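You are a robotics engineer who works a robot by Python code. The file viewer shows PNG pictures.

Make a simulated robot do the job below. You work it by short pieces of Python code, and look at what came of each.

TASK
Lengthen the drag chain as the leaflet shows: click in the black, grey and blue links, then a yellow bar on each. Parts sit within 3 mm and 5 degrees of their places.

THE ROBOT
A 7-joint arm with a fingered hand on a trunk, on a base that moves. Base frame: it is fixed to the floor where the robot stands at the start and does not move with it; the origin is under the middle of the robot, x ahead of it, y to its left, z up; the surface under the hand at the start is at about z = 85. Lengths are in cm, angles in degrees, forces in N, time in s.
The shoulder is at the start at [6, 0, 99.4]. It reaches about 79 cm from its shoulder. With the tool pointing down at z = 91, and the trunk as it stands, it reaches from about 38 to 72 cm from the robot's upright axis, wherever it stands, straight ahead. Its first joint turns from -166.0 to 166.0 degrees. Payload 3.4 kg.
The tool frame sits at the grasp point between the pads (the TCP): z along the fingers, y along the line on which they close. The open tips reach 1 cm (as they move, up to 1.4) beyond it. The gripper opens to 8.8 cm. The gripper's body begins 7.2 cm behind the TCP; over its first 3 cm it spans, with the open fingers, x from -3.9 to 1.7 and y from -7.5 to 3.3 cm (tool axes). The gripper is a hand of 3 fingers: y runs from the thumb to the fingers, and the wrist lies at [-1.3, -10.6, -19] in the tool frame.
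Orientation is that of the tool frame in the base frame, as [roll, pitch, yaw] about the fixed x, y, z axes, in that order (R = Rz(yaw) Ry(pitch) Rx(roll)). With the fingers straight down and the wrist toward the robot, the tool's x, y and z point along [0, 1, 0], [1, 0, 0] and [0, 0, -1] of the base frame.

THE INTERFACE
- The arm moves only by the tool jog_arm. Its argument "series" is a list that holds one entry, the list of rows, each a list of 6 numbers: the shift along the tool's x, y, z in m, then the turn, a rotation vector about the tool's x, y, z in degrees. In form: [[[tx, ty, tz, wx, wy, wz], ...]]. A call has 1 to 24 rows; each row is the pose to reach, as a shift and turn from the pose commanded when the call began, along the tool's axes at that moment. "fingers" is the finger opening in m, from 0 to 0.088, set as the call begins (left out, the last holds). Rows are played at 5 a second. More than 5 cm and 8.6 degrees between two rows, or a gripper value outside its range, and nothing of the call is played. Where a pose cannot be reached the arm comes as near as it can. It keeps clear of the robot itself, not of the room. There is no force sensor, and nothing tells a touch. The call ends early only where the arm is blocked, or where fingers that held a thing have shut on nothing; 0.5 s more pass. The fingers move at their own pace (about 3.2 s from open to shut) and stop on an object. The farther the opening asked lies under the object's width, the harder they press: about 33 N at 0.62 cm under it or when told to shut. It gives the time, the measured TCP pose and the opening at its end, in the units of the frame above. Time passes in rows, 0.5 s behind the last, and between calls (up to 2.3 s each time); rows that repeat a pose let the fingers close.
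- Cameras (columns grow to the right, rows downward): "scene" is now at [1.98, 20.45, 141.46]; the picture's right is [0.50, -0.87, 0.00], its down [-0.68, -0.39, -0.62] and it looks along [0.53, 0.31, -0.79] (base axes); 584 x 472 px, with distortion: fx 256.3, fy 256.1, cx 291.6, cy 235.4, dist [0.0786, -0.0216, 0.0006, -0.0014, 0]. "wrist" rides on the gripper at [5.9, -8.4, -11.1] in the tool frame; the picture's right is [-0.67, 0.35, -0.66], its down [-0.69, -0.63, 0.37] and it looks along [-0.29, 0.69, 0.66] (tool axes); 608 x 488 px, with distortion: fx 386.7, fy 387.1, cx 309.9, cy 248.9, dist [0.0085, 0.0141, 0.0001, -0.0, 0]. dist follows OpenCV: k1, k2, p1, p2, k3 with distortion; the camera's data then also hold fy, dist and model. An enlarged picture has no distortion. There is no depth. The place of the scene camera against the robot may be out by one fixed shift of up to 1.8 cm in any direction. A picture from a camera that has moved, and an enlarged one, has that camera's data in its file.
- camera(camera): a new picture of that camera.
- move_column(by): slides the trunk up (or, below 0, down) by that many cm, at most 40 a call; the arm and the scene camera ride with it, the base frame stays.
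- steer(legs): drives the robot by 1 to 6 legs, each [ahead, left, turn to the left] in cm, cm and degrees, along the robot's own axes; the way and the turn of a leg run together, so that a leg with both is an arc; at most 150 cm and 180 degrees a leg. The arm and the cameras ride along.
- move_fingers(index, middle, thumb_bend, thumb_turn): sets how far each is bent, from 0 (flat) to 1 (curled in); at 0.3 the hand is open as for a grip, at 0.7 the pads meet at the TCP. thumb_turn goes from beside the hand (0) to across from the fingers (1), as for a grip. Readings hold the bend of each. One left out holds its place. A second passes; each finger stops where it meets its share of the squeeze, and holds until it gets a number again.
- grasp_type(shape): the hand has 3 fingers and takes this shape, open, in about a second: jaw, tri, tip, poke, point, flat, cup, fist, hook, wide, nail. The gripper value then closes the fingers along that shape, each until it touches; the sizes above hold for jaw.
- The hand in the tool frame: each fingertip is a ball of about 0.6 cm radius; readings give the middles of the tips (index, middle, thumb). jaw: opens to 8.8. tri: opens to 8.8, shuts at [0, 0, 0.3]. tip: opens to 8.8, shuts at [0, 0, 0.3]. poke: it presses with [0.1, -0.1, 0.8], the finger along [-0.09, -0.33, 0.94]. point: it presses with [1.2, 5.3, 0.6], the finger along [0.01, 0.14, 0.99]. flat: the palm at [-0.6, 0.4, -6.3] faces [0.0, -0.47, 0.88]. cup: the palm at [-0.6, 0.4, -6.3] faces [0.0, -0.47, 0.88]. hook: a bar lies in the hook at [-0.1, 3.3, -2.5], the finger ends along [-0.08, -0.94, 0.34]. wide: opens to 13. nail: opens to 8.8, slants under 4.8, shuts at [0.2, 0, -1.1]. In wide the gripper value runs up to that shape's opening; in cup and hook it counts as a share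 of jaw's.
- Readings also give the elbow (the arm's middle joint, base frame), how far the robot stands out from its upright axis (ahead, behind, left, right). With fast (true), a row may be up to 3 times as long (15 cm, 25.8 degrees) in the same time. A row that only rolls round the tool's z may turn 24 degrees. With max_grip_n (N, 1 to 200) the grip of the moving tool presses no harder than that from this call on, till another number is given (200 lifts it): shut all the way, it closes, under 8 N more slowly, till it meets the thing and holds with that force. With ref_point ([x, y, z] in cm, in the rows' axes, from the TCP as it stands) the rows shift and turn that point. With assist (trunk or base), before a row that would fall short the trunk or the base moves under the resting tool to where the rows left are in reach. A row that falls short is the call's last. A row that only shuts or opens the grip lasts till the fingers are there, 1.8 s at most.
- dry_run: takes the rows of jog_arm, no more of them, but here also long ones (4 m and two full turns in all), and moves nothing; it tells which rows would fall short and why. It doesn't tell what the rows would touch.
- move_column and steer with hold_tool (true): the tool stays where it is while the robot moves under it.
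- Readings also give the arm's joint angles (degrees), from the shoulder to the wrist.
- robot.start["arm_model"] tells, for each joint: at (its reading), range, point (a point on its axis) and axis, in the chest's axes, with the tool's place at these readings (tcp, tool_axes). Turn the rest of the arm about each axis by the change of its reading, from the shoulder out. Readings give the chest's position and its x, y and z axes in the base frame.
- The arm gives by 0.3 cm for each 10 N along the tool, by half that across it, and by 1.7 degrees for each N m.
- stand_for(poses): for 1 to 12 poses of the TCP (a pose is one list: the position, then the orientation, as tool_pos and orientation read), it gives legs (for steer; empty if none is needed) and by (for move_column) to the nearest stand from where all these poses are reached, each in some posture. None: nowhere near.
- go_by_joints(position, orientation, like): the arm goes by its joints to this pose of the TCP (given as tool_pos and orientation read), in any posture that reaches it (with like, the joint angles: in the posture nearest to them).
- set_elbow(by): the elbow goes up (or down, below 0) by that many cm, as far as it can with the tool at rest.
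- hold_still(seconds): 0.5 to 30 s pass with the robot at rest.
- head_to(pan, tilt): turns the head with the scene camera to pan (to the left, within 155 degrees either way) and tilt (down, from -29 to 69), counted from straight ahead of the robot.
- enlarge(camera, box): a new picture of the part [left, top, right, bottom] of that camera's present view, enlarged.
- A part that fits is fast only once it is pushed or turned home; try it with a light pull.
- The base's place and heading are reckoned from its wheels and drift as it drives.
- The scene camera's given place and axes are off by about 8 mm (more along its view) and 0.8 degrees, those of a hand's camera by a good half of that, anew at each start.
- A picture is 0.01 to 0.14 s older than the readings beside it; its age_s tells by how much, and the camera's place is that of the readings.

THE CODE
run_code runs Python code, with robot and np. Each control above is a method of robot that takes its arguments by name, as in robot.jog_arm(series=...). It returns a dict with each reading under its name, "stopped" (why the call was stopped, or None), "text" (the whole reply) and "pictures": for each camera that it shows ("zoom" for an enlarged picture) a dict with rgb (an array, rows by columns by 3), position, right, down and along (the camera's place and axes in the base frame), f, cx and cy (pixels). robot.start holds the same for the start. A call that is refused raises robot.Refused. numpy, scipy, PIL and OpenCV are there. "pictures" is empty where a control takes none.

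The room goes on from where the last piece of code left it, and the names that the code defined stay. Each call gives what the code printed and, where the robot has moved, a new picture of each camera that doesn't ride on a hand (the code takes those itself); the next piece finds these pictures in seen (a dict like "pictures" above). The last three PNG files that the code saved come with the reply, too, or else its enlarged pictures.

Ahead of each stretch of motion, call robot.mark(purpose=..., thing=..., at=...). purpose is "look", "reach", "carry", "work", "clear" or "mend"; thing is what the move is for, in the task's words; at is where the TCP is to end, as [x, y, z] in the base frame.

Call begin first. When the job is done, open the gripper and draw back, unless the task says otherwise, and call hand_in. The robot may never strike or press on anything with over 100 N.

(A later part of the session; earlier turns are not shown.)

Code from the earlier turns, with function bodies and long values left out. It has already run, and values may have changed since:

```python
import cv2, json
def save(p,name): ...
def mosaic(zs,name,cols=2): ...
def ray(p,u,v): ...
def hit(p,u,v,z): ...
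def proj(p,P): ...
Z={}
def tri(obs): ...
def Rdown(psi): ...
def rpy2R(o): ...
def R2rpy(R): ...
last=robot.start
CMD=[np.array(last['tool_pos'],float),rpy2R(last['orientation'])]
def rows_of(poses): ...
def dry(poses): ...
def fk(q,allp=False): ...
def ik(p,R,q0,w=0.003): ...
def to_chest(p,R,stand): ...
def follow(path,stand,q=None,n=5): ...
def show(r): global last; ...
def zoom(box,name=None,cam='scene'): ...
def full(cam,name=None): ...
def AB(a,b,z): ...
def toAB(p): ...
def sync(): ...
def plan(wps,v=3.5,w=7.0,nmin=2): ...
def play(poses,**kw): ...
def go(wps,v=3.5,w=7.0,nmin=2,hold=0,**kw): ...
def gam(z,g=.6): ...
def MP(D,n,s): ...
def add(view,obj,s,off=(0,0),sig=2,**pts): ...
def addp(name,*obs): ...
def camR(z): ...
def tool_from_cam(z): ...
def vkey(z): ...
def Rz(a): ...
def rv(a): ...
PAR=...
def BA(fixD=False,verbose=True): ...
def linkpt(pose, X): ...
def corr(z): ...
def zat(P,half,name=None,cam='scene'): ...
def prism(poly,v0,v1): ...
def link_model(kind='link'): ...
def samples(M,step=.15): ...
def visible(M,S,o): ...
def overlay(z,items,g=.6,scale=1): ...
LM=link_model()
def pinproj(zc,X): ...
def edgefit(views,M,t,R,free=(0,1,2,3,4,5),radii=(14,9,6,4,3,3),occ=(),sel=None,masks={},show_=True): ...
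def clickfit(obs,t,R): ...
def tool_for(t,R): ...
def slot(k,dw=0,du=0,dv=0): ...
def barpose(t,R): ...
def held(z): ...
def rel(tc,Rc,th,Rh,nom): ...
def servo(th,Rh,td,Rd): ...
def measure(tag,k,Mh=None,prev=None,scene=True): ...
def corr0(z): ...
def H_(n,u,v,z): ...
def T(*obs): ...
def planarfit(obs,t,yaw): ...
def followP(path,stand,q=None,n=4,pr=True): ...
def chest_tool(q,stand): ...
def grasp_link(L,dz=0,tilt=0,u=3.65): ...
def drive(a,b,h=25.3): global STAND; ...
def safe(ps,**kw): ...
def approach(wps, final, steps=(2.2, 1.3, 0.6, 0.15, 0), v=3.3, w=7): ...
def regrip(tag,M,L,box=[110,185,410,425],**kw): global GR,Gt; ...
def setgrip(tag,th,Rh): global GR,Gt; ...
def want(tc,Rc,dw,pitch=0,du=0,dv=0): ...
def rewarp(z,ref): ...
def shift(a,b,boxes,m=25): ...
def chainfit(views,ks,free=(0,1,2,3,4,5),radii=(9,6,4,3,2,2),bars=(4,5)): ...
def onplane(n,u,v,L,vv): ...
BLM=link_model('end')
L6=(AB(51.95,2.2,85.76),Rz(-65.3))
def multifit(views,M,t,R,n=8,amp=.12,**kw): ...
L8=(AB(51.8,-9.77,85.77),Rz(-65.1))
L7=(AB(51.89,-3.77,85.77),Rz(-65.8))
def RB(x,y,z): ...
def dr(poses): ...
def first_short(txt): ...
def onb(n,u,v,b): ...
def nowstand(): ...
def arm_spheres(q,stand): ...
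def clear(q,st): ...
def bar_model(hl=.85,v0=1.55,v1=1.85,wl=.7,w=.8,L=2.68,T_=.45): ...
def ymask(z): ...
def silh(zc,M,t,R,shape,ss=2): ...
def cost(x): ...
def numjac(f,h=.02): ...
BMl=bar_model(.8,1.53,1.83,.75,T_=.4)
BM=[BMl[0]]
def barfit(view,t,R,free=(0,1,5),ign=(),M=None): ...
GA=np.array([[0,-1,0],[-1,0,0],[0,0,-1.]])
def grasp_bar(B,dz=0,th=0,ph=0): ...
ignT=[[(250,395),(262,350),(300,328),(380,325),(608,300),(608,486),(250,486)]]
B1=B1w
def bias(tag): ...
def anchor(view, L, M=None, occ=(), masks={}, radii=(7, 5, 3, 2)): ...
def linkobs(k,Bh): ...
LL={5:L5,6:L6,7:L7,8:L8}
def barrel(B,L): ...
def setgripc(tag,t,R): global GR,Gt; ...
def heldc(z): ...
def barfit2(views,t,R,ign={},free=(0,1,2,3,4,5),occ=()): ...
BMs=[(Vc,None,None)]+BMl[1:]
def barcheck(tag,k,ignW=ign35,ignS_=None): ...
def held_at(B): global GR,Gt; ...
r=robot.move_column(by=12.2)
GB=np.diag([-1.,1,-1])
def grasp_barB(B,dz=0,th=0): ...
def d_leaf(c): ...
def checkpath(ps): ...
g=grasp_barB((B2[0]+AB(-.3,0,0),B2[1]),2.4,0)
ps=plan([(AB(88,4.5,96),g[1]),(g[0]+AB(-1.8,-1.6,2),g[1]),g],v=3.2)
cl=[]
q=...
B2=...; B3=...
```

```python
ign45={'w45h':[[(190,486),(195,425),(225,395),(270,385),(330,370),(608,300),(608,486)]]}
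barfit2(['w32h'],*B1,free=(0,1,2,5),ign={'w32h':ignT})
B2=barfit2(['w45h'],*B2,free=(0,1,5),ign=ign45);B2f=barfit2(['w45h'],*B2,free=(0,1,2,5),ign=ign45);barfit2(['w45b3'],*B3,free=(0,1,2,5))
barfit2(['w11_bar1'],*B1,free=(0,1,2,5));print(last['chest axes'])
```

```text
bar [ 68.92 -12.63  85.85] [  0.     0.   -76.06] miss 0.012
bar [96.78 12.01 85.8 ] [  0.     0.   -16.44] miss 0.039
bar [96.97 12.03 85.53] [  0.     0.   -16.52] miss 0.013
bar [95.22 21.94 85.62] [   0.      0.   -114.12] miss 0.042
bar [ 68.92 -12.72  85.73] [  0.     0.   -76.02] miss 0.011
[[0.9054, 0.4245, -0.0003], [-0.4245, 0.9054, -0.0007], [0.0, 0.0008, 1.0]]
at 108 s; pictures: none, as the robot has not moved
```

```python
B2=(B2[0]*.15+B2f[0]*.85,B2f[1])
e=tool_from_cam(Z['w45'])[0]-CMD[0];g=grasp_barB(B2,0.03,0);g=(g[0]-e,g[1])
robot.mark(purpose='reach',thing='second yellow bar',at=g[0].tolist())
play([(g[0]+[0,0,d],g[1]) for d in(2.1,1.4,.7,.2,0)])
full('wrist','w46');zoom([170,220,440,470],'w46h','wrist')
tp,tR=tool_from_cam(Z['w46'])
ign46={'w46h':[[(140,486),(150,380),(200,340),(300,310),(420,250),(608,250),(608,486)]]}
Bt=barfit2(['w46h'],*B2,free=(0,1,2,5),ign=ign46);print('bar mid in tool',tR.T@(Bt[0]+[0,0,.2]-tp),R2rpy(tR.T@Bt[1]),last['fingertips'])
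im=overlay(Z['w46h'],[(BMl,*Bt,(255,0,0))]);cv2.polylines(im,[np.array(ign46['w46h'][0])],True,(0,0,255));mosaic([im],'a.png',1)
```

```text
{'stopped': None, 'time': 109.1, 'tool_pos': [82.34, 52.42, 86.22], 'orientation': [-179.8, 0.1, 163.7], 'finger_gap': 6.69, 'joint angles': [-2.7, 74.2, 10.9, 41.6, 23.5, 39.8, -60.2], 'robot x, y, heading': [28.0, 9.56, 25.0], 'chest position': [28.18, 9.82, 111.46]}
err ab [-0.22  0.09  0.07] rot [ 0.2  -0.1  -0.22]
bar [97.06 11.96 85.7 ] [  0.     0.   -16.58] miss 0.016
bar mid in tool [-0.2  -0.05  0.29] [-179.83   -0.14 -179.91] [[0.54, 3.91, 0.39], [-0.86, 3.95, 0.45], [-0.05, -3.86, 0.25]]
at 109 s; pictures: scene, a.png
```

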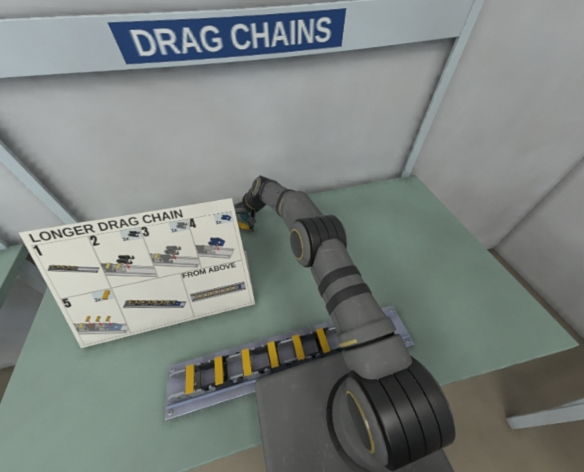

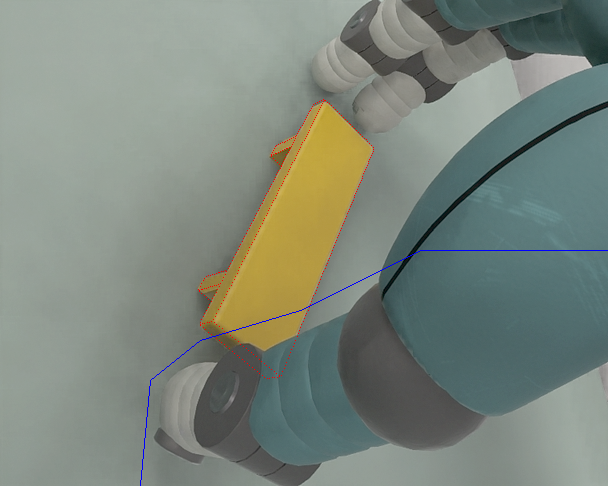

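```python
play([tuple(CMD)]*2,fingers=0.045,max_grip_n=10);print(last['fingertips'])
full('wrist','w47');zoom([170,220,440,470],'w47h','wrist');tp,tR=tool_from_cam(Z['w47'])
ignB=[[(150,486),(165,350),(215,318),(300,295),(400,270),(608,250),(608,486)],[(310,80),(340,50),(430,110),(400,165),(375,155)]]
Bt=barfit2(['w47h'],*Bt,ign={'w47h':ignB});print('bar mid in tool',tR.T@(Bt[0]+[0,0,.2]-tp),R2rpy(tR.T@Bt[1]))
mosaic([overlay(Z['w47h'],[(BMl,*Bt,(255,0,0))]),gam(zoom([270,230,380,318],None,'wrist'))],'a.png')
```

```text
{'stopped': None, 'time': 110.5, 'tool_pos': [82.33, 52.42, 86.22], 'orientation': [-179.8, 0.1, 163.7], 'finger_gap': 4.85, 'joint angles': [-2.7, 74.2, 10.9, 41.6, 23.5, 39.8, -60.2], 'robot x, y, heading': [28.0, 9.56, 25.0], 'chest position': [28.18, 9.82, 111.46]}
err ab [-0.23  0.1   0.07] rot [ 0.2  -0.1  -0.22]
[[0.42, 2.87, 0.37], [-0.92, 3.0, 0.35], [0.05, -3.23, 0.31]]
bar [97.21 12.02 85.57] [  0.8   -1.61 -16.47] miss 0.013
bar mid in tool [-0.28  0.1   0.41] [-179.02    1.48  179.99]
at 111 s; pictures: scene, a.png
```

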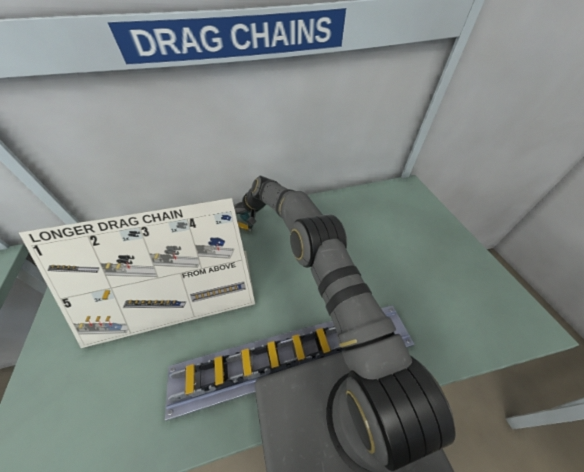

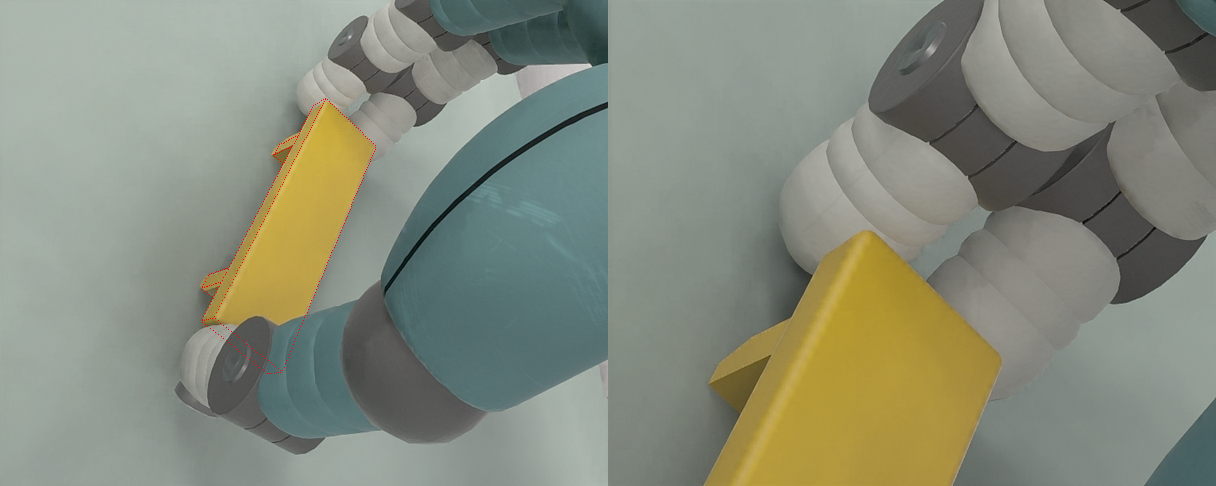

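```python
Gt,GR=np.array([-.21,-.08,.5]),tR.T@Rz(-16.5)
tb,Rb_=barpose(*L7);p1,R1=tool_for(tb+[0,0,1.7],Rb_)
for a,b in ((8,-3),(12,-3),(12,3),(16,5),(20,10),(12,-15),(16,-18),(20,-22)):
    st=(*AB(a,b,0)[:2],25.3,111.5)
    for dz in (0,-1.7):
        q,e=ik(*to_chest(p1+[0,0,dz],R1,st),np.array([np.degrees(np.arctan2(b+8,35-a)),10,0,125,np.sign(b+8)*60,20,-np.sign(b+8)*60.]))
    print(a,b,q.round(0),round(e,1))
```

```text
8 -3 [ 47.  22.  38. 137.  26. -12. -41.] 0.0
12 -3 [ -33.   17.  -44.  146.  136.   21. -138.] 0.0
12 3 [   4.   16.  -20.  141.  122.   21. -140.] 0.0
16 5 [  22.   11.  -11.  147.  118.   23. -145.] 0.1
20 10 [  48.   12.   -1.  147.  100.   27. -142.] 0.0
12 -15 [   9.   15.   27.  144. -129.   21.  141.] 0.0
16 -18 [ -17.   11.   12.  147. -114.   21.  139.] 0.8
20 -22 [-42.  11.   2. 147. -94.  26. 134.] 1.4
at 111 s; pictures: none, as the robot has not moved
```

```python
for a,b in ((2,-3),(0,-3),(-2,-3),(-4,-3),(2,2),(0,2),(4,4)):
    st=(*AB(a,b,0)[:2],25.3,111.5);st0=nowstand()
    pm=AB(80,0,96)
    q,e=followP([tuple(CMD),(AB(94,9,91),CMD[1]),(pm,R1)],st0,pr=False)
    q,e=followP([chest_tool(q,st),(p1,R1),(p1-[0,0,1.7],R1)],st,q,pr=False)
    print(a,b,q.round(0),round(e,1))
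```

```text
2 -3 [ 25.  27.  18. 123.  25.  -6. -35.] 0.0
0 -3 [ 20.  29.  14. 118.  29.  -3. -38.] 0.0
-2 -3 [ 15.  32.   9. 112.  32.  -1. -40.] 0.0
-4 -3 [ 11.  35.   5. 107.  34.   2. -40.] 0.0
2 2 [ 40.  30.  27. 120.  26.  -3. -46.] 0.0
0 2 [ 34.  32.  22. 115.  30.  -1. -48.] 0.0
4 4 [ 51.  30.  34. 123.  22.  -3. -48.] 0.0
at 111 s; pictures: none, as the robot has not moved
```

```python
ca=toAB(last['chest position']);pm=p1+AB(ca[0]-8,ca[1]+5,12.2+1.0)
robot.mark(purpose='carry',thing='second yellow bar',at=p1.tolist())
ps=plan([(CMD[0]+[0,0,2],CMD[1]),(AB(94,8.5,91.5),CMD[1]),(AB(86,1,97),CMD[1]@rv([0,0,15])),(pm,R1)],v=3.2)
def minclear(ps):
    q=np.array(last['joint angles']);cl=[]
    for p,R in ps: q,e=ik(*to_chest(p,R,nowstand()),q);cl.append(clear(q,nowstand()))
    print('clear',min(cl));return min(cl)[0]
if minclear(ps)>3 and safe(ps):
    ft=np.array(last['fingertips']);print(ft)
    z=zoom([170,220,440,470],'w48h','wrist');n=ymask(z).sum();print(n,ymask(Z['w47h']).sum())
    if abs(n/ymask(Z['w47h']).sum()-1)<.15:
        drive(8,-5)
        if toAB(last['chest position'])[0]<15:
            r=robot.move_column(by=-12.2);show(r);sync()
    save(full('wrist','w49'),'w.png')
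```

```text
clear (np.float64(5.7), 'cam')
{'stopped': None, 'time': 114.5, 'tool_pos': [68.48, 27.18, 104.91], 'orientation': [-179.8, -0.1, 114.3], 'finger_gap': 4.73, 'joint angles': [15.6, -8.9, 9.5, 131.5, 12.4, 21.0, -15.0], 'robot x, y, heading': [28.0, 9.56, 25.0], 'chest position': [28.22, 9.88, 111.58]}
err ab [-0.06  0.01  0.26] rot [ 0.02  0.23 -0.08]
[[ 0.61  2.9   0.3 ]
 [-0.9   2.89  0.28]
 [-0.07 -3.19  0.28]]
18992 18738
{'stopped': None, 'time': 116.4, 'tool_pos': [49.81, 16.32, 104.85], 'orientation': [-179.9, -0.1, 114.6], 'finger_gap': 4.73, 'joint angles': [15.5, -8.9, 9.5, 131.5, 12.4, 20.9, -15.0], 'robot x, y, heading': [9.64, -1.16, 25.1], 'chest position': [9.41, -1.05, 111.53]}
chest ab [  8.06  -4.97 111.53] [49.4, 27.6, 28.1, 27.7]
{'stopped': None, 'time': 118.3, 'tool_pos': [49.81, 16.37, 92.86], 'orientation': [-179.9, -0.1, 114.6], 'finger_gap': 4.73, 'joint angles': [15.4, -9.0, 9.4, 131.4, 12.2, 21.1, -14.8], 'robot x, y, heading': [9.65, -1.15, 25.1], 'chest position': [9.48, -1.11, 99.29]}
at 118 s; pictures: scene, w.png
```

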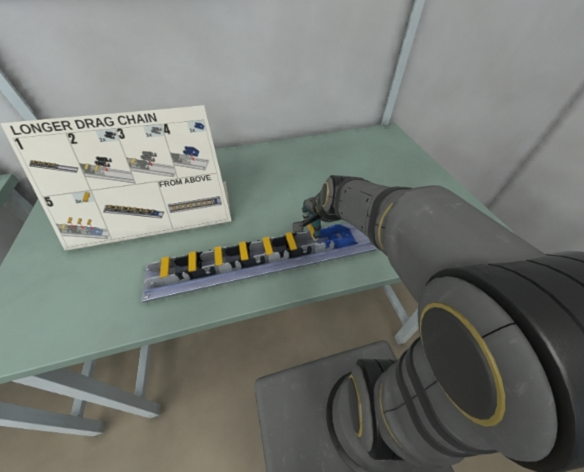

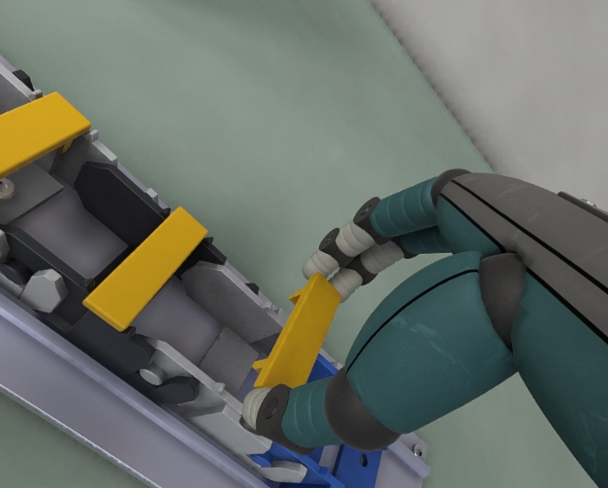

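```python
def fmask(v,wide=False):
    z=Z[v];zc=corr(z);tp,tR=z['tool'] if z['cam']=='scene' else (tool_from_cam(z)[0]+PAR.get(vkey(z),np.zeros(6))[:3],tool_from_cam(z)[1])
    out=[];dirs=np.array([[i,j,l] for i in(-1,0,1) for j in(-1,0,1) for l in(-1,0,1) if(i or j or l)],float);dirs/=np.linalg.norm(dirs,axis=1)[:,None]
    def hull(cs): out.append(cv2.convexHull(pinproj(zc,tp+np.array([np.array(c)+d*r_ for c,r_ in cs for d in dirs])@tR.T).astype(np.float32))[:,0])
    for f in z['tips']: hull([(f,.72),(f+[0,np.sign(f[1])*(1.0 if abs(f[1])<2 else .5),-1.7],.95)])
    f=z['tips'][2];hull([(f+[0,-.6,-1.7],.9),((0,-3.4,-4),1.)])
    hull([((0,-3.3,-4),1.),((0,-2,-7),1.5)])
    if z['cam']=='scene': hull([((-.6,2,-6),1.6),((-1,-2,-8.5),2.6),((-1.3,-7,-14),3.6)]);hull([((6,-8.7,-11.4),1.9),((1,-8,-14),1)])
    return out
def barcheckB(tag,k,placed=(5,6),scene=True,B0=None,relocate=False):
    L=LL[k];tb=barpose(*L)[0];M=LM if k<8 else BLM
    full('wrist',tag);PAR[vkey(Z[tag])]=np.zeros(6);zoom([170,220,440,470],tag+'h','wrist');zoom([60,200,400,488],tag+'c','wrist');zat(tb+[0,0,.8],26,tag+'s')
    Bh=B0 or held(Z[tag]);oc=linkobs(k,Bh)+[(BM,*barpose(*LL[j])) for j in placed]
    mk={v:fmask(v) for v in(tag+'h',tag+'c',tag+'s')}
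    for v in(tag+'c',tag+'s'):
        z=Z[v];PAR[vkey(z)]=np.zeros(6);t,R=multifit([v],M,*L,n=6,amp=.15,free=(0,1,2) if v[-1]=='c' else (0,1),occ=oc,masks=mk,radii=(10,7,4,3,2))
        PAR[vkey(z)]=np.r_[L[0]-t,0,0,0];print('  shift',toAB(L[0]-t))
    mk={v:fmask(v) for v in(tag+'h',tag+'s')}
    Bh=barfit2([tag+'h']+([tag+'s'] if scene else []),*(B0 or heldc(Z[tag])),ign=mk);barrel(Bh,L)
    ims=[overlay(Z[n],[(BMl,*Bh,(255,0,0)),(BM,*barpose(*L),(0,255,0)),(M,*L,(255,255,0) if k!=7 else (0,0,255))]) for n in(tag+'h',tag+'s',tag+'c')]
    im=gam(Z[tag+'s']);cv2.polylines(im,[np.array(p,np.int32) for p in mk[tag+'s']],True,(0,0,255))
    mosaic(ims+[im],'a.png');print(last['fingertips']);return Bh
Bh=barcheckB('w49',7)
```

```text
n 494 med 0.31 ab [51.93 -3.79 85.68] rpy [  0.    0.  -65.8]
   2nd n 489 med 0.31 ab [51.92 -3.76 85.69] rpy [  0.    0.  -65.8]
  shift [-0.04  0.02  0.09]
n 376 med 0.27 ab [51.73 -3.94 85.77] rpy [  0.    0.  -65.8]
   2nd n 321 med 0.28 ab [51.81 -3.82 85.77] rpy [  0.    0.  -65.8]
  shift [0.16 0.17 0.  ]
bar [51.54 -6.46 92.92] [ -2.82   4.42 -67.67] miss 0.079
BAR offset [-0.29 -0.3   3.67] rot [-2.74  4.46 -1.76]
[[0.49, 2.9, 0.3], [-0.9, 2.89, 0.28], [-0.02, -3.28, 0.17]]
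at 118 s; pictures: a.png
```

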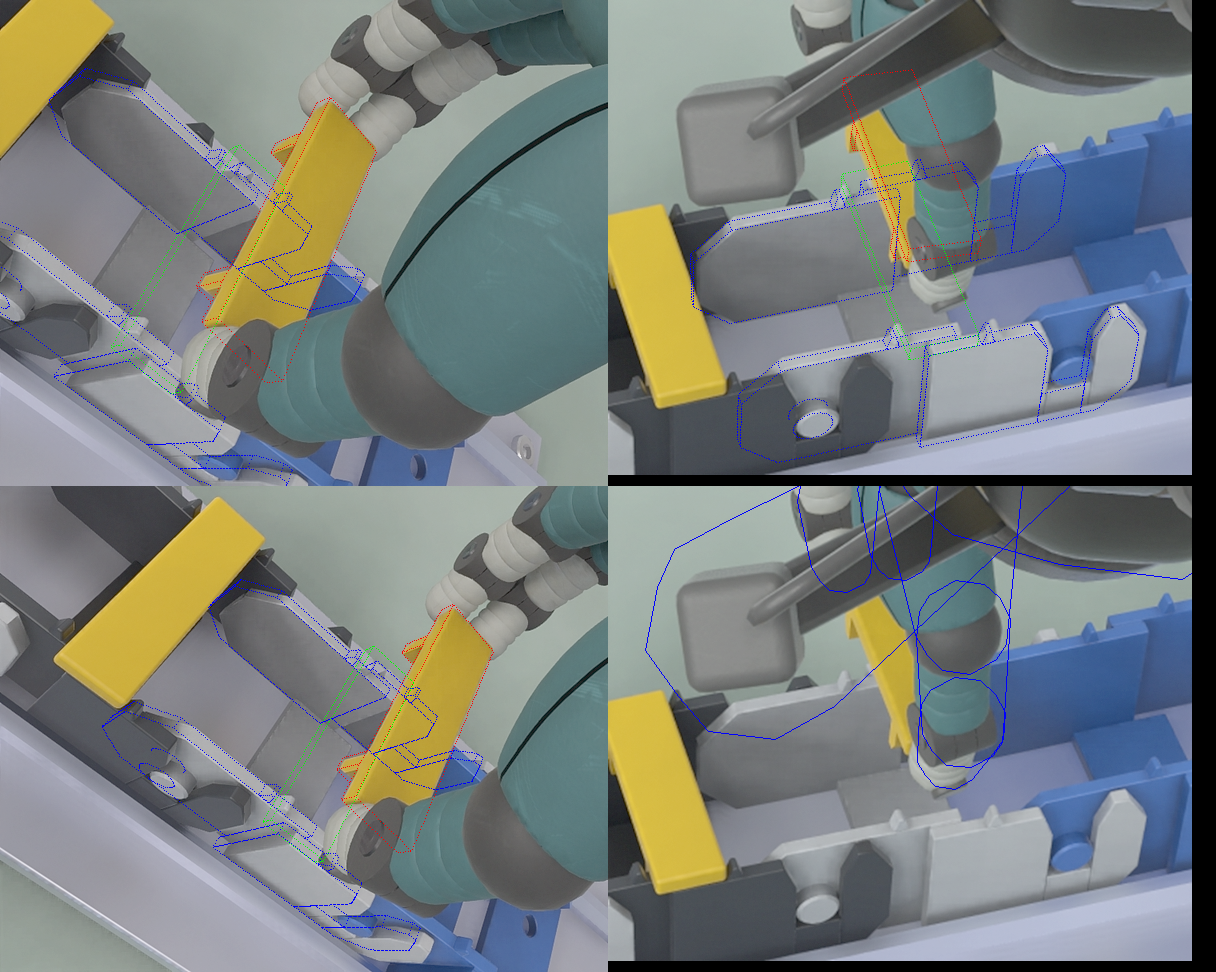

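```python
def chain_model(placed):
    M=[]
    def put(M0,t,R):
        for V,N,E in M0:
            n=N[:,:3]@R.T;M.append((V@R.T+t,np.c_[n,N[:,3]+n@t],E))
    for j,L in LL.items():
        put(LM if j<8 else BLM,*L)
        if j in placed: put(BMl,barpose(*L)[0]+[0,0,.06],L[1])
    return M
def anchor2(v,CM,Bh,ref,free=(0,1)):
    z=Z[v];PAR[vkey(z)]=np.zeros(6);tb=barpose(*LL[ref])[0]+[0,0,.06];mk={v:fmask(v)}
    global BMs
    keep=BMs;BMs=BMs[:1];d=barfit2([v],tb,LL[ref][1],free=(0,1),ign=mk)[0]-tb;BMs=keep
    t,R=edgefit([v],CM,d,np.eye(3),free=free,occ=[(BMl,*Bh)] if Bh else [],masks=mk,radii=(4,3,2,2))
    PAR[vkey(z)]=np.r_[-t,0,0,0];print('  by bar',toAB(-d),'shift',toAB(-t))
CM=chain_model((5,6));zat(barpose(*L7)[0]+AB(0,1.5,0),40,'w49S')
anchor2('w49c',CM,held(Z['w49']),6,(0,1,2));anchor2('w49S',CM,held(Z['w49']),6)
mk={v:fmask(v) for v in('w49h','w49s')}
Bw=barfit2(['w49h'],*heldc(Z['w49']),ign=mk);barrel(Bw,L7)
Bh=barfit2(['w49h','w49s'],*heldc(Z['w49']),ign=mk);barrel(Bh,L7);barrel(heldc(Z['w49']),L7)
mosaic([overlay(Z[n],[(BMl,*Bh,(255,0,0)),(CM,np.zeros(3),np.eye(3),(0,0,255))]) for n in('w49h','w49s','w49c','w49S')],'a.png')
```

```text
bar [51.94 -1.13 89.3 ] [  0.    0.  -65.3] miss 0.061
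n 1596 med 0.47 ab [-0.04 -0.35  0.1 ] rpy [0. 0. 0.]
  by bar [-0.02  0.35 -0.  ] shift [ 0.04  0.35 -0.1 ]
bar [51.85 -1.06 89.3 ] [  0.    0.  -65.3] miss 0.081
n 2266 med 0.52 ab [-0.09 -0.28  0.  ] rpy [0. 0. 0.]
  by bar [ 0.07  0.29 -0.  ] shift [ 0.09  0.28 -0.  ]
bar [51.99 -6.43 92.21] [  1.12   0.48 -65.26] miss 0.02
BAR offset [-0.33  0.15  2.96] rot [1.12 0.48 0.54]
bar [52.03 -6.45 92.17] [  0.43   0.49 -65.48] miss 0.08
BAR offset [-0.3   0.2   2.92] rot [0.43 0.49 0.31]
BAR offset [-0.37  0.03  2.98] rot [0.01 0.04 0.34]
at 118 s; pictures: a.png
```

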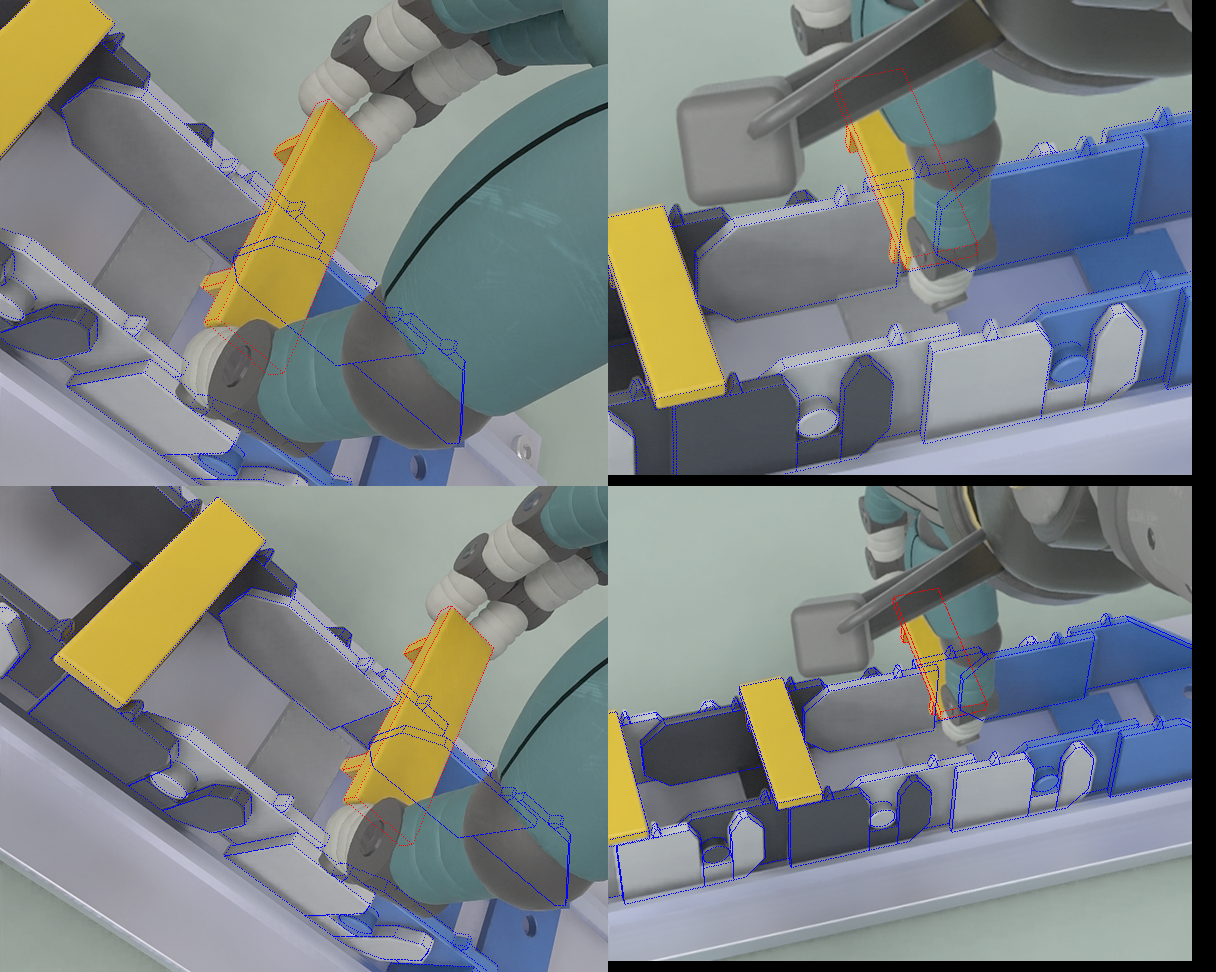

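```python
Bh=(Bw[0]+AB(-.04,0,.02),Rz(-65.35)@rv([.5,.3,0]));setgripc('w49',*Bh)
p0,R=servo(*Bh,*barpose(*L7))
robot.mark(purpose='carry',thing='second yellow bar',at=(p0+[0,0,.5]).tolist())
play([(p0+[0,0,d],R) for d in(2.5,1.9,1.35,.95,.7,.5)])
def barcheckB(tag,k,ref,B0=None,box=[170,220,440,470]):
    L=LL[k];tb=barpose(*L)[0]
    full('wrist',tag);PAR[vkey(Z[tag])]=np.zeros(6);zoom(box,tag+'h','wrist');zoom([60,160,420,460],tag+'c','wrist');zat(tb+[0,0,.8],24,tag+'s');zat(tb+AB(0,1.5,0),40,tag+'S')
    Bh=B0 or held(Z[tag])
    anchor2(tag+'c',CM,Bh,ref,(0,1,2))
    z=Z[tag+'S'];PAR[vkey(z)]=np.zeros(6);t,_=edgefit([tag+'S'],CM,-SSH,np.eye(3),free=(0,1),occ=[(BMl,*Bh)],masks={tag+'S':fmask(tag+'S')},radii=(5,4,3,2));PAR[vkey(z)]=np.r_[-t,0,0,0]
    mk={v:fmask(v) for v in(tag+'h',tag+'s')}
    Bw=barfit2([tag+'h'],*(B0 or heldc(Z[tag])),ign=mk);barrel(Bw,L);print('as held:',end=' ');barrel(heldc(Z[tag]),L)
    ims=[overlay(Z[n],[(BMl,*Bw,(255,0,0)),(BM,*barpose(*L),(0,255,0)),(CM,np.zeros(3),np.eye(3),(0,0,255))]) for n in(tag+'h',tag+'s')]
    mosaic(ims+[gam(Z[tag+'h']),gam(Z[tag+'s'])],'a.png');print(last['fingertips']);return Bw
SSH=PAR[vkey(Z['w49S'])][:3].copy()
Bh=barcheckB('w50',7,6)
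```

```text
{'stopped': None, 'time': 119.9, 'tool_pos': [49.81, 16.0, 90.18], 'orientation': [-179.4, 0.4, 114.1], 'finger_gap': 4.8, 'joint angles': [15.5, -5.8, 9.4, 133.4, 11.9, 16.5, -15.0], 'robot x, y, heading': [9.65, -1.15, 25.1], 'chest position': [9.53, -1.07, 99.34]}
err ab [-0.05 -0.01 -0.2 ] rot [ 0.   -0.2   0.05]
bar [51.88 -1.   89.3 ] [  0.    0.  -65.3] miss 0.049
n 1193 med 0.5 ab [-0.03 -0.22 -0.04] rpy [0. 0. 0.]
  by bar [ 0.04  0.22 -0.  ] shift [0.03 0.22 0.04]
n 2001 med 0.56 ab [-0.08 -0.27  0.  ] rpy [0. 0. 0.]
bar [51.91 -6.77 89.76] [  1.04   0.31 -66.92] miss 0.02
BAR offset [0.02 0.08 0.51] rot [ 1.05  0.3  -1.13]
as held: BAR offset [0.06 0.02 0.55] rot [-0.07  0.01 -0.13]
[[0.49, 2.9, 0.3], [-0.9, 2.89, 0.28], [0.14, -3.31, 0.21]]
at 120 s; pictures: scene, a.png
```

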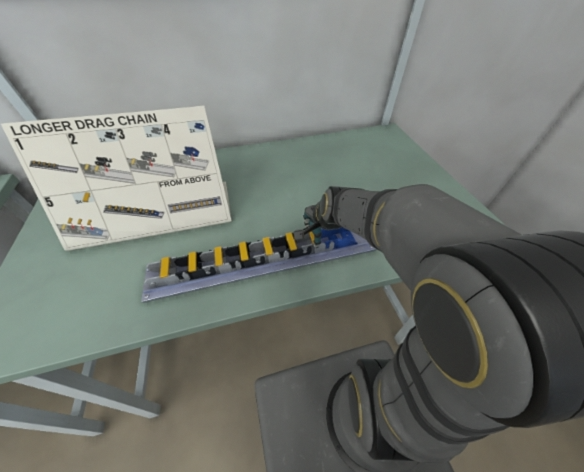

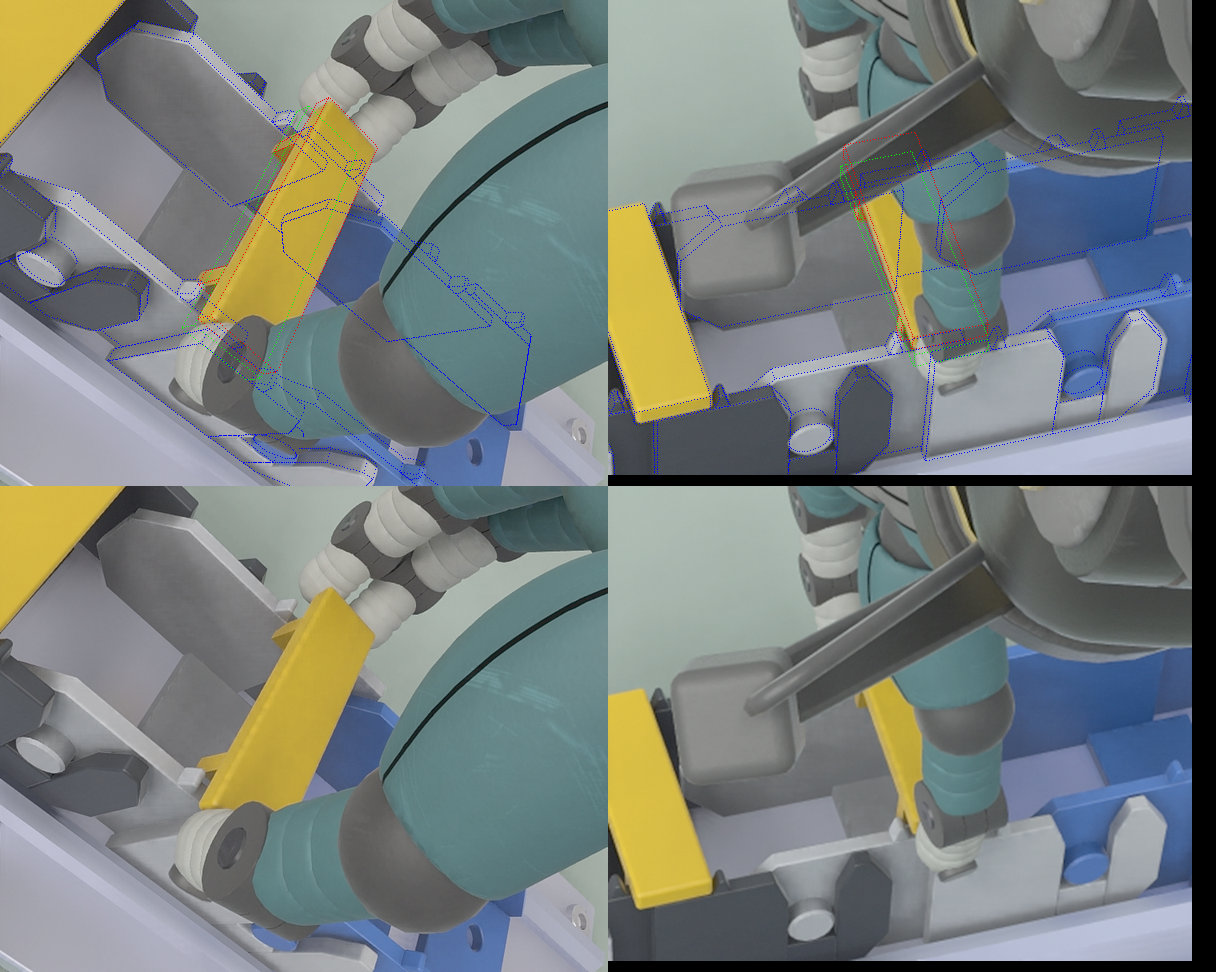

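```python
setgripc('w50',Bh[0]+AB(-.03,0,.02),Bh[1])
Q=Rz(.7);p0=Bh[0]+Q@(CMD[0]-Bh[0])+AB(-.04,.02,-.48);R=Q@CMD[1]
robot.mark(purpose='work',thing='second yellow bar',at=p0.tolist())
play([(p0+[0,0,d],R) for d in(.3,.12,-.05,-.2,-.32)])
Bh=barcheckB('w51',7,6)
```

```text
{'stopped': None, 'time': 121.0, 'tool_pos': [49.78, 16.0, 89.71], 'orientation': [-179.4, 0.5, 114.5], 'finger_gap': 4.78, 'joint angles': [15.0, -5.1, 8.9, 133.9, 13.2, 15.2, -16.8], 'robot x, y, heading': [9.65, -1.15, 25.1], 'chest position': [9.51, -1.09, 99.35]}
err ab [-0.03 -0.02  0.13] rot [ 0.   -0.3   0.35]
bar [51.71 -1.2  89.3 ] [  0.    0.  -65.3] miss 0.038
n 1085 med 0.51 ab [-0.16 -0.43 -0.11] rpy [0. 0. 0.]
  by bar [ 0.21  0.42 -0.  ] shift [0.16 0.43 0.11]
n 1977 med 0.58 ab [-0.06 -0.27  0.  ] rpy [0. 0. 0.]
bar [52.19 -7.05 88.97] [  4.15 -12.09 -63.16] miss 0.027
BAR offset [ 0.29  0.36 -0.28] rot [  4.42 -11.99   3.07]
as held: BAR offset [-0.03 -0.   -0.01] rot [ 1.01  0.2  -0.68]
[[0.49, 2.9, 0.3], [-0.9, 2.89, 0.28], [0.0, -3.24, 0.2]]
at 121 s; pictures: scene, a.png
```

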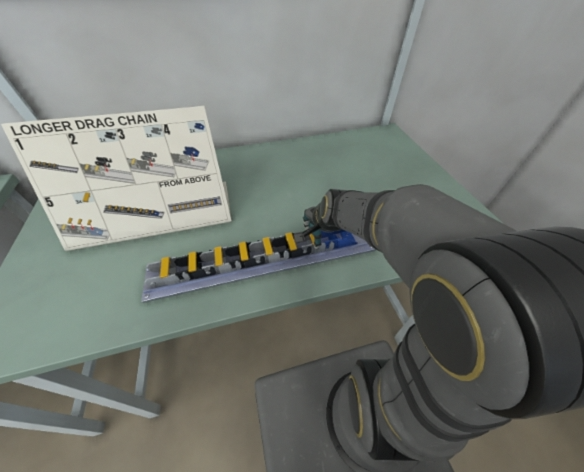

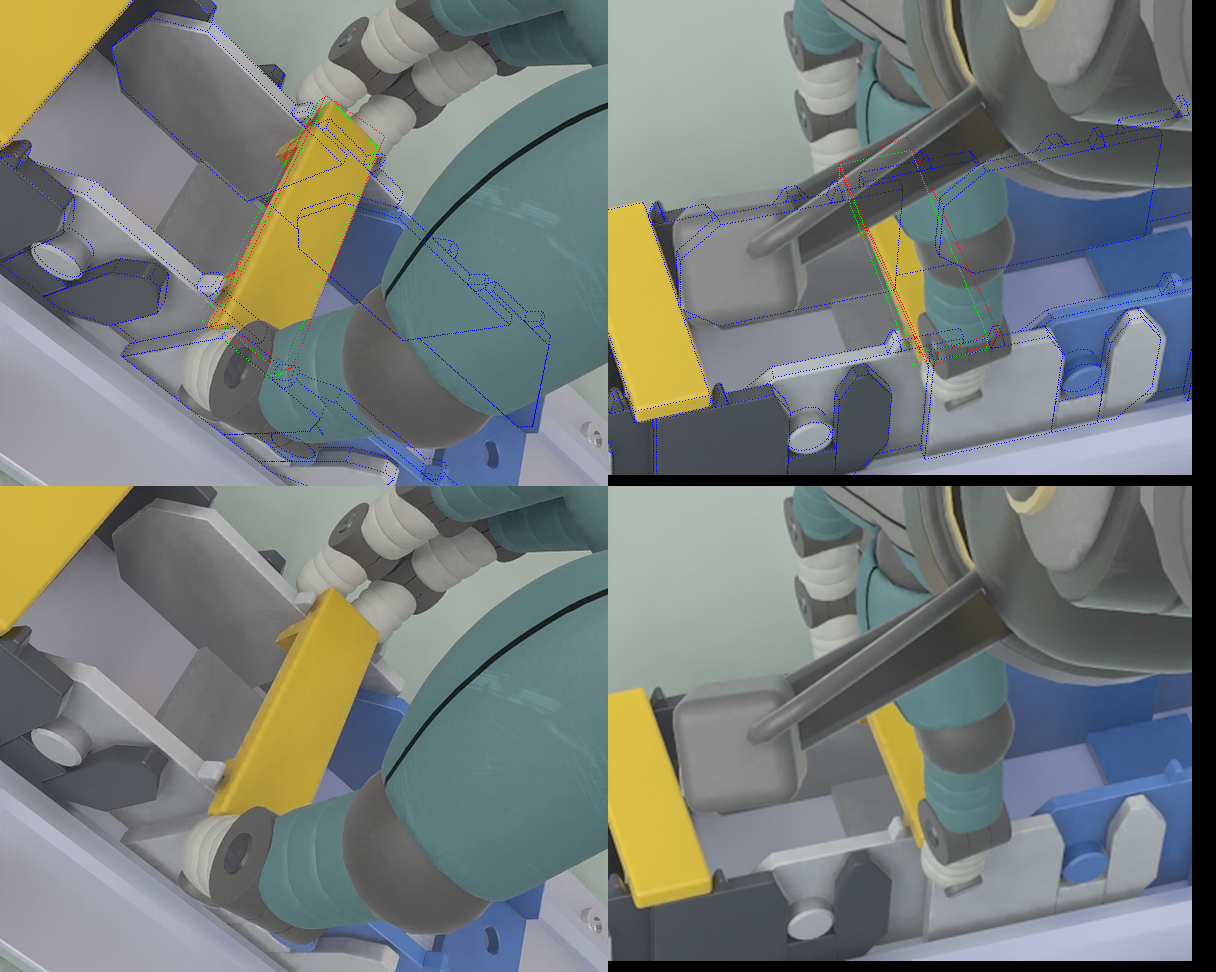

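```python
p=p0+AB(0,1,5)
robot.mark(purpose='clear',thing='second yellow bar',at=p.tolist())
c0=CMD[0].copy();CMD[0]=p0+[0,0,-.1];rest=plan([(CMD[0]+[0,0,2.5],CMD[1]),(p,CMD[1])],v=2.2);first=(CMD[0].copy(),CMD[1]);CMD[0]=c0
play([first]*4+rest,fingers=0.066)
def barlevels(tag,ks,ref=6):
    full('wrist',tag);PAR[vkey(Z[tag])]=np.zeros(6);zoom([0,120,400,488],tag+'c','wrist');zat(barpose(*L7)[0]+AB(0,2.5,0),52,tag+'S')
    anchor2(tag+'c',CM,None,ref,(0,1,2));anchor2(tag+'S',CM,None,ref);ims=[]
    for k in ks:
        tb=barpose(*LL[k])[0];zat(tb,90,tag+'w%d'%k,'wrist');zat(tb,18,tag+'s%d'%k);vs=[tag+'w%d'%k,tag+'s%d'%k]
        B=edgefit(vs,BMl,tb+[0,0,.1],LL[k][1],occ=[(LM if k<8 else BLM,*LL[k])],masks={v:fmask(v) for v in vs},radii=(9,6,4,3));print(k,end=' ');barrel(B,LL[k])
        ims+=[overlay(Z[v],[(BM,*B,(255,0,0))]) for v in vs]
    mosaic(ims,'a.png')
barlevels('w52',(6,7))
```

```text
{'stopped': None, 'time': 123.1, 'tool_pos': [49.22, 16.64, 94.66], 'orientation': [-179.3, 0.5, 114.5], 'finger_gap': 6.7, 'joint angles': [15.9, -11.3, 11.0, 129.5, 9.1, 25.5, -10.7], 'robot x, y, heading': [9.65, -1.15, 25.1], 'chest position': [9.54, -1.07, 99.34]}
err ab [-0.27 -0.2  -0.24] rot [ 0.1  -0.3   0.35]
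bar [51.81 -1.05 89.3 ] [  0.    0.  -65.3] miss 0.054
n 2224 med 0.48 ab [-0.14 -0.28  0.03] rpy [0. 0. 0.]
  by bar [ 0.11  0.28 -0.  ] shift [ 0.14  0.28 -0.03]
bar [51.84 -1.06 89.3 ] [  0.    0.  -65.3] miss 0.091
n 3320 med 0.51 ab [-0.07 -0.28  0.  ] rpy [0. 0. 0.]
  by bar [ 0.08  0.28 -0.  ] shift [ 0.07  0.28 -0.  ]
n 524 med 0.48 ab [51.91 -0.8  89.34] rpy [  0.57  -0.7  -64.99]
6 BAR offset [ 0.02 -0.01  0.11] rot [ 0.57 -0.69  0.31]
n 517 med 0.47 ab [51.81 -6.85 89.27] rpy [  0.81   0.2  -65.23]
7 BAR offset [ 0.1  -0.02  0.02] rot [0.81 0.2  0.57]
at 123 s; pictures: scene, a.png
```

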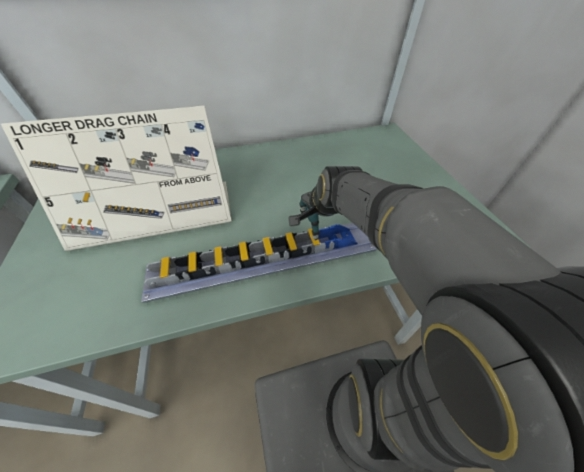

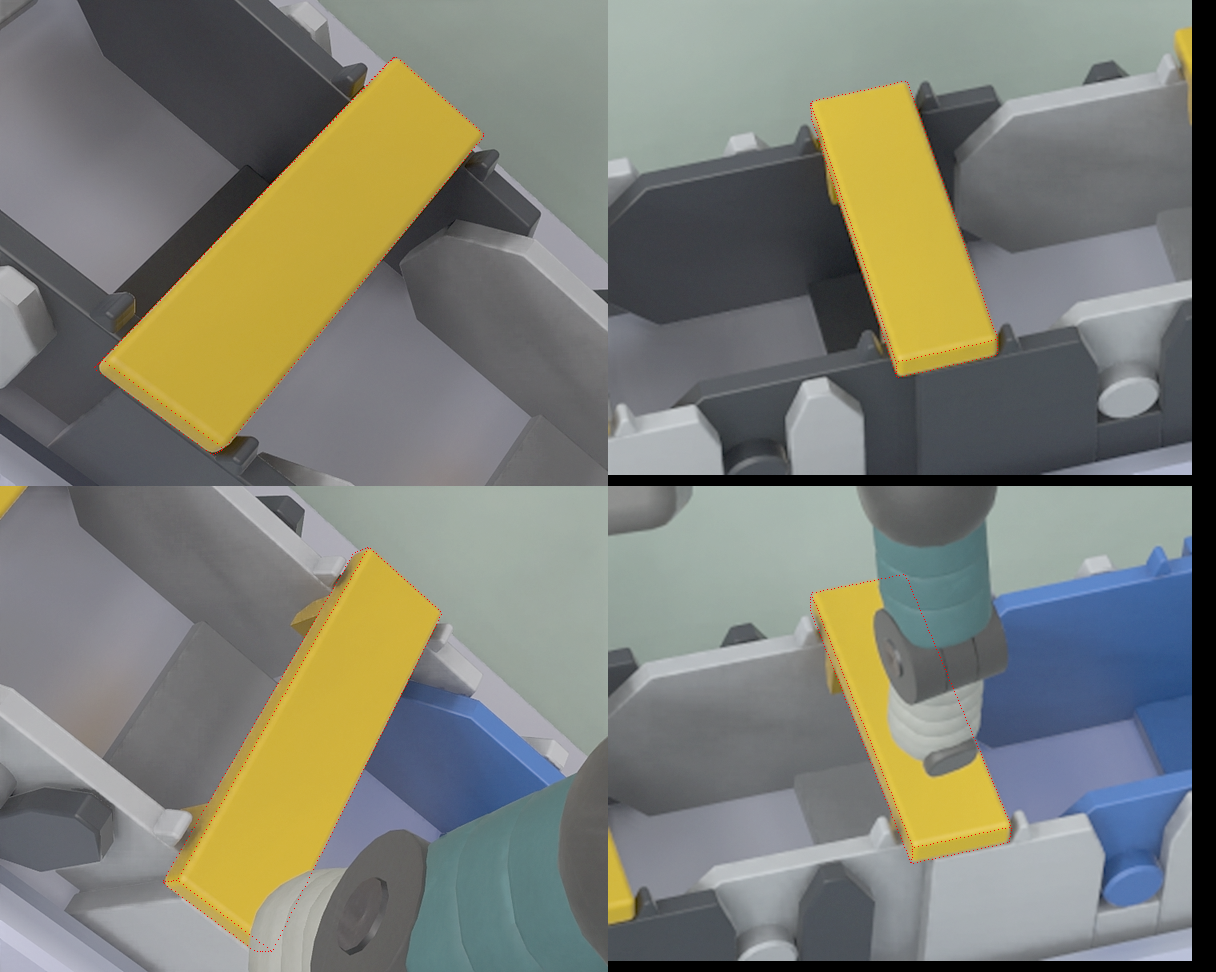

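```python
B3=(AB(95.2,21.95,85.65),Rz(-114.1))
def grasp_bar(B,dz=0,th=0,ph=0,dy=0):
    R=Rz(dy)@B[1]@GA@rv([0,th,0])@rv([-ph,0,0]);return B[0]+[0,0,.2+dz]-R@[-.1,0,.28],R
st=(*AB(29.8,-3,0)[:2],25.3,111.5)
for dy in (0,12,24):
    for th_,ph in ((0,10),(8,8),(10,5),(10,10),(14,4),(14,7),(18,0),(18,4),(22,0)):
        q,e=ik(*to_chest(*grasp_bar(B3,0,th_,ph,dy),st),np.array([-3,70,12,45,23,40,-58.]));c0=clear(q,st)
        q2,e2=ik(*to_chest(*grasp_bar(B3,2,th_,ph,dy),st),q)
        print(dy,th_,ph,q.round(0),round(e,1),c0,clear(q2,st))
```

```text
0 0 10 [ -6.  67.  20.  62.  27.  13. -58.] 0.0 (np.float64(-1.0), 'forearm') (np.float64(-1.1), 'forearm')
0 8 8 [ -6.  71.  18.  53.  30.  23. -55.] 0.0 (np.float64(0.7), 'cam') (np.float64(0.3), 'forearm')
0 10 5 [ -8.  74.  14.  46.  28.  30. -49.] 0.0 (np.float64(0.7), 'forearm') (np.float64(0.3), 'forearm')
0 10 10 [ -3.  72.  23.  55.  31.  22. -59.] 0.0 (np.float64(1.1), 'cam') (np.float64(1.2), 'forearm')
0 14 4 [ -8.  77.  15.  39.  28.  37. -47.] 0.0 (np.float64(1.4), 'forearm') (np.float64(1.3), 'forearm')
0 14 7 [ -5.  75.  18.  46.  31.  31. -52.] 0.0 (np.float64(2.0), 'forearm') (np.float64(1.8), 'forearm')
0 18 0 [-11.  90.  12.  14.  25.  52. -37.] 0.2 (np.float64(1.7), 'forearm') (np.float64(1.4), 'forearm')
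0 18 4 [ -8.  81.  16.  33.  29.  42. -45.] 0.0 (np.float64(2.3), 'forearm') (np.float64(2.1), 'forearm')
0 22 0 [-10.  91.  14.  14.  27.  53. -38.] 0.7 (np.float64(2.6), 'forearm') (np.float64(2.4), 'forearm')
12 0 10 [ -3.  73.  24.  52.  26.  25. -70.] 0.0 (np.float64(1.3), 'forearm') (np.float64(0.9), 'forearm')
12 8 8 [ -6.  79.  20.  38.  28.  39. -62.] 0.0 (np.float64(2.2), 'forearm') (np.float64(2.1), 'forearm')
12 10 5 [ -9.  86.  16.  23.  26.  48. -55.] 0.0 (np.float64(1.8), 'forearm') (np.float64(1.6), 'forearm')
12 10 10 [ -4.  80.  22.  38.  29.  39. -65.] 0.0 (np.float64(3.1), 'forearm') (np.float64(2.9), 'forearm')
12 14 4 [-10.  91.  16.  14.  26.  54. -52.] 0.6 (np.float64(2.3), 'forearm') (np.float64(2.1), 'forearm')
12 14 7 [ -9.  91.  17.  15.  28.  53. -54.] 0.1 (np.float64(2.9), 'forearm') (np.float64(2.7), 'forearm')
12 18 0 [-10.  90.  15.  14.  26.  56. -49.] 1.8 (np.float64(2.4), 'forearm') (np.float64(2.1), 'forearm')
12 18 4 [ -9.  91.  17.  14.  27.  55. -51.] 1.1 (np.float64(3.0), 'forearm') (np.float64(2.8), 'forearm')
12 22 0 [ -9.  91.  16.  14.  27.  57. -48.] 2.3 (np.float64(3.0), 'forearm') (np.float64(2.9), 'forearm')
24 0 10 [ -5.  81.  23.  36.  26.  42. -77.] 0.0 (np.float64(2.6), 'forearm') (np.float64(2.5), 'forearm')
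24 8 8 [ -9.  91.  19.  14.  27.  56. -67.] 0.8 (np.float64(2.9), 'forearm') (np.float64(2.7), 'forearm')
24 10 5 [-10.  91.  17.  14.  26.  57. -64.] 1.5 (np.float64(2.5), 'forearm') (np.float64(2.3), 'forearm')
24 10 10 [ -8.  92.  20.  14.  29.  56. -68.] 0.9 (np.float64(3.5), 'forearm') (np.float64(3.4), 'forearm')
24 14 4 [ -9.  91.  17.  14.  27.  58. -62.] 2.2 (np.float64(2.8), 'forearm') (np.float64(2.6), 'forearm')
24 14 7 [ -8.  91.  19.  14.  28.  58. -64.] 1.9 (np.float64(3.4), 'forearm') (np.float64(3.3), 'forearm')
24 18 0 [-10.  90.  16.  14.  26.  60. -59.] 3.4 (np.float64(2.6), 'forearm') (np.float64(2.4), 'forearm')
24 18 4 [ -9.  91.  18.  14.  28.  59. -61.] 2.9 (np.float64(3.3), 'forearm') (np.float64(3.2), 'forearm')
24 22 0 [ -9.  91.  17.  14.  27.  61. -58.] 4.0 (np.float64(3.2), 'forearm') (np.float64(3.0), 'forearm')
at 123 s; pictures: none, as the robot has not moved
```

```python
def clearall(q,st):
    d={}
    for c,r_,n in arm_spheres(q,st): d[n]=min(d.get(n,99),round(float(d_leaf(c)-r_),1))
    return {k:v for k,v in d.items() if v<6}
for b in (-1,-4,-8):
  st=(*AB(30,b,0)[:2],25.3,111.5)
  for dy,th_,ph in ((0,14,7),(6,13,7)):
    for q0 in ([-3,70,12,45,23,40,-58.],[5,80,45,45,0,35,-58.],[12,90,75,45,-20,35,-58.]):
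        q,e=ik(*to_chest(*grasp_bar(B3,0,th_,ph,dy),st),np.array(q0));print(b,dy,q.round(0),round(e,1),clearall(q,st),'elbow z',round(fk(q,True)[2][3][2],1))
```

```text
-1 0 [ -2.  73.  20.  50.  31.  31. -56.] 0.0 {'cam': 2.1, 'bracket': 5.9, 'wrist': 5.2, 'forearm': 1.9} elbow z 4.4
-1 0 [  5.  77.  38.  50.   3.  29. -42.] 0.0 {'cam': 2.1, 'bracket': 5.9, 'wrist': 5.2, 'forearm': 2.9} elbow z 3.1
-1 0 [ 11.  82.  53.  50. -23.  30. -30.] 0.0 {'cam': 2.1, 'bracket': 5.9, 'wrist': 5.2, 'forearm': 3.4} elbow z 1.4
-1 6 [ -3.  77.  20.  43.  30.  38. -59.] 0.0 {'cam': 2.9, 'forearm': 2.2} elbow z 2.8
-1 6 [  4.  81.  40.  43.   1.  36. -47.] 0.0 {'cam': 2.9, 'forearm': 3.2} elbow z 1.6
-1 6 [  9.  86.  58.  43. -25.  37. -37.] 0.0 {'cam': 2.9, 'forearm': 4.0} elbow z -0.2
-4 0 [ -7.  75.  18.  46.  31.  31. -51.] 0.0 {'cam': 2.1, 'bracket': 5.9, 'wrist': 5.2, 'forearm': 2.1} elbow z 3.5
-4 0 [  0.  79.  36.  46.   2.  29. -39.] 0.0 {'cam': 2.1, 'bracket': 5.9, 'wrist': 5.2, 'forearm': 3.0} elbow z 2.4
-4 0 [  5.  84.  52.  46. -24.  30. -27.] 0.0 {'cam': 2.1, 'bracket': 5.9, 'wrist': 5.2, 'forearm': 3.5} elbow z 0.8
-4 6 [ -7.  79.  18.  38.  29.  38. -54.] 0.0 {'cam': 2.9, 'forearm': 2.5} elbow z 1.6
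-4 6 [ -1.  83.  39.  38.   0.  36. -44.] 0.0 {'cam': 2.9, 'forearm': 3.4} elbow z 0.6
-4 6 [  4.  88.  58.  38. -26.  38. -35.] 0.0 {'cam': 2.9, 'forearm': 4.1} elbow z -0.9
-8 0 [-13.  80.  15.  36.  29.  32. -44.] 0.0 {'cam': 2.1, 'bracket': 5.9, 'wrist': 5.2, 'forearm': 2.5} elbow z 1.4
-8 0 [ -7.  83.  35.  36.   1.  31. -33.] 0.0 {'cam': 2.1, 'bracket': 5.9, 'wrist': 5.2, 'forearm': 3.2} elbow z 0.6
-8 0 [ -2.  87.  53.  36. -26.  32. -23.] 0.0 {'cam': 2.1, 'bracket': 5.9, 'wrist': 5.2, 'forearm': 3.7} elbow z -0.7
-8 6 [-14.  87.  15.  23.  27.  42. -46.] 0.0 {'cam': 2.9, 'forearm': 2.8} elbow z -1.8
-8 6 [-10.  89.  39.  23.  -2.  41. -40.] 0.0 {'cam': 2.9, 'forearm': 3.5} elbow z -2.2
-8 6 [ -7.  93.  61.  23. -28.  42. -34.] 0.0 {'cam': 2.9, 'forearm': 4.0} elbow z -2.9
at 123 s; pictures: none, as the robot has not moved
```

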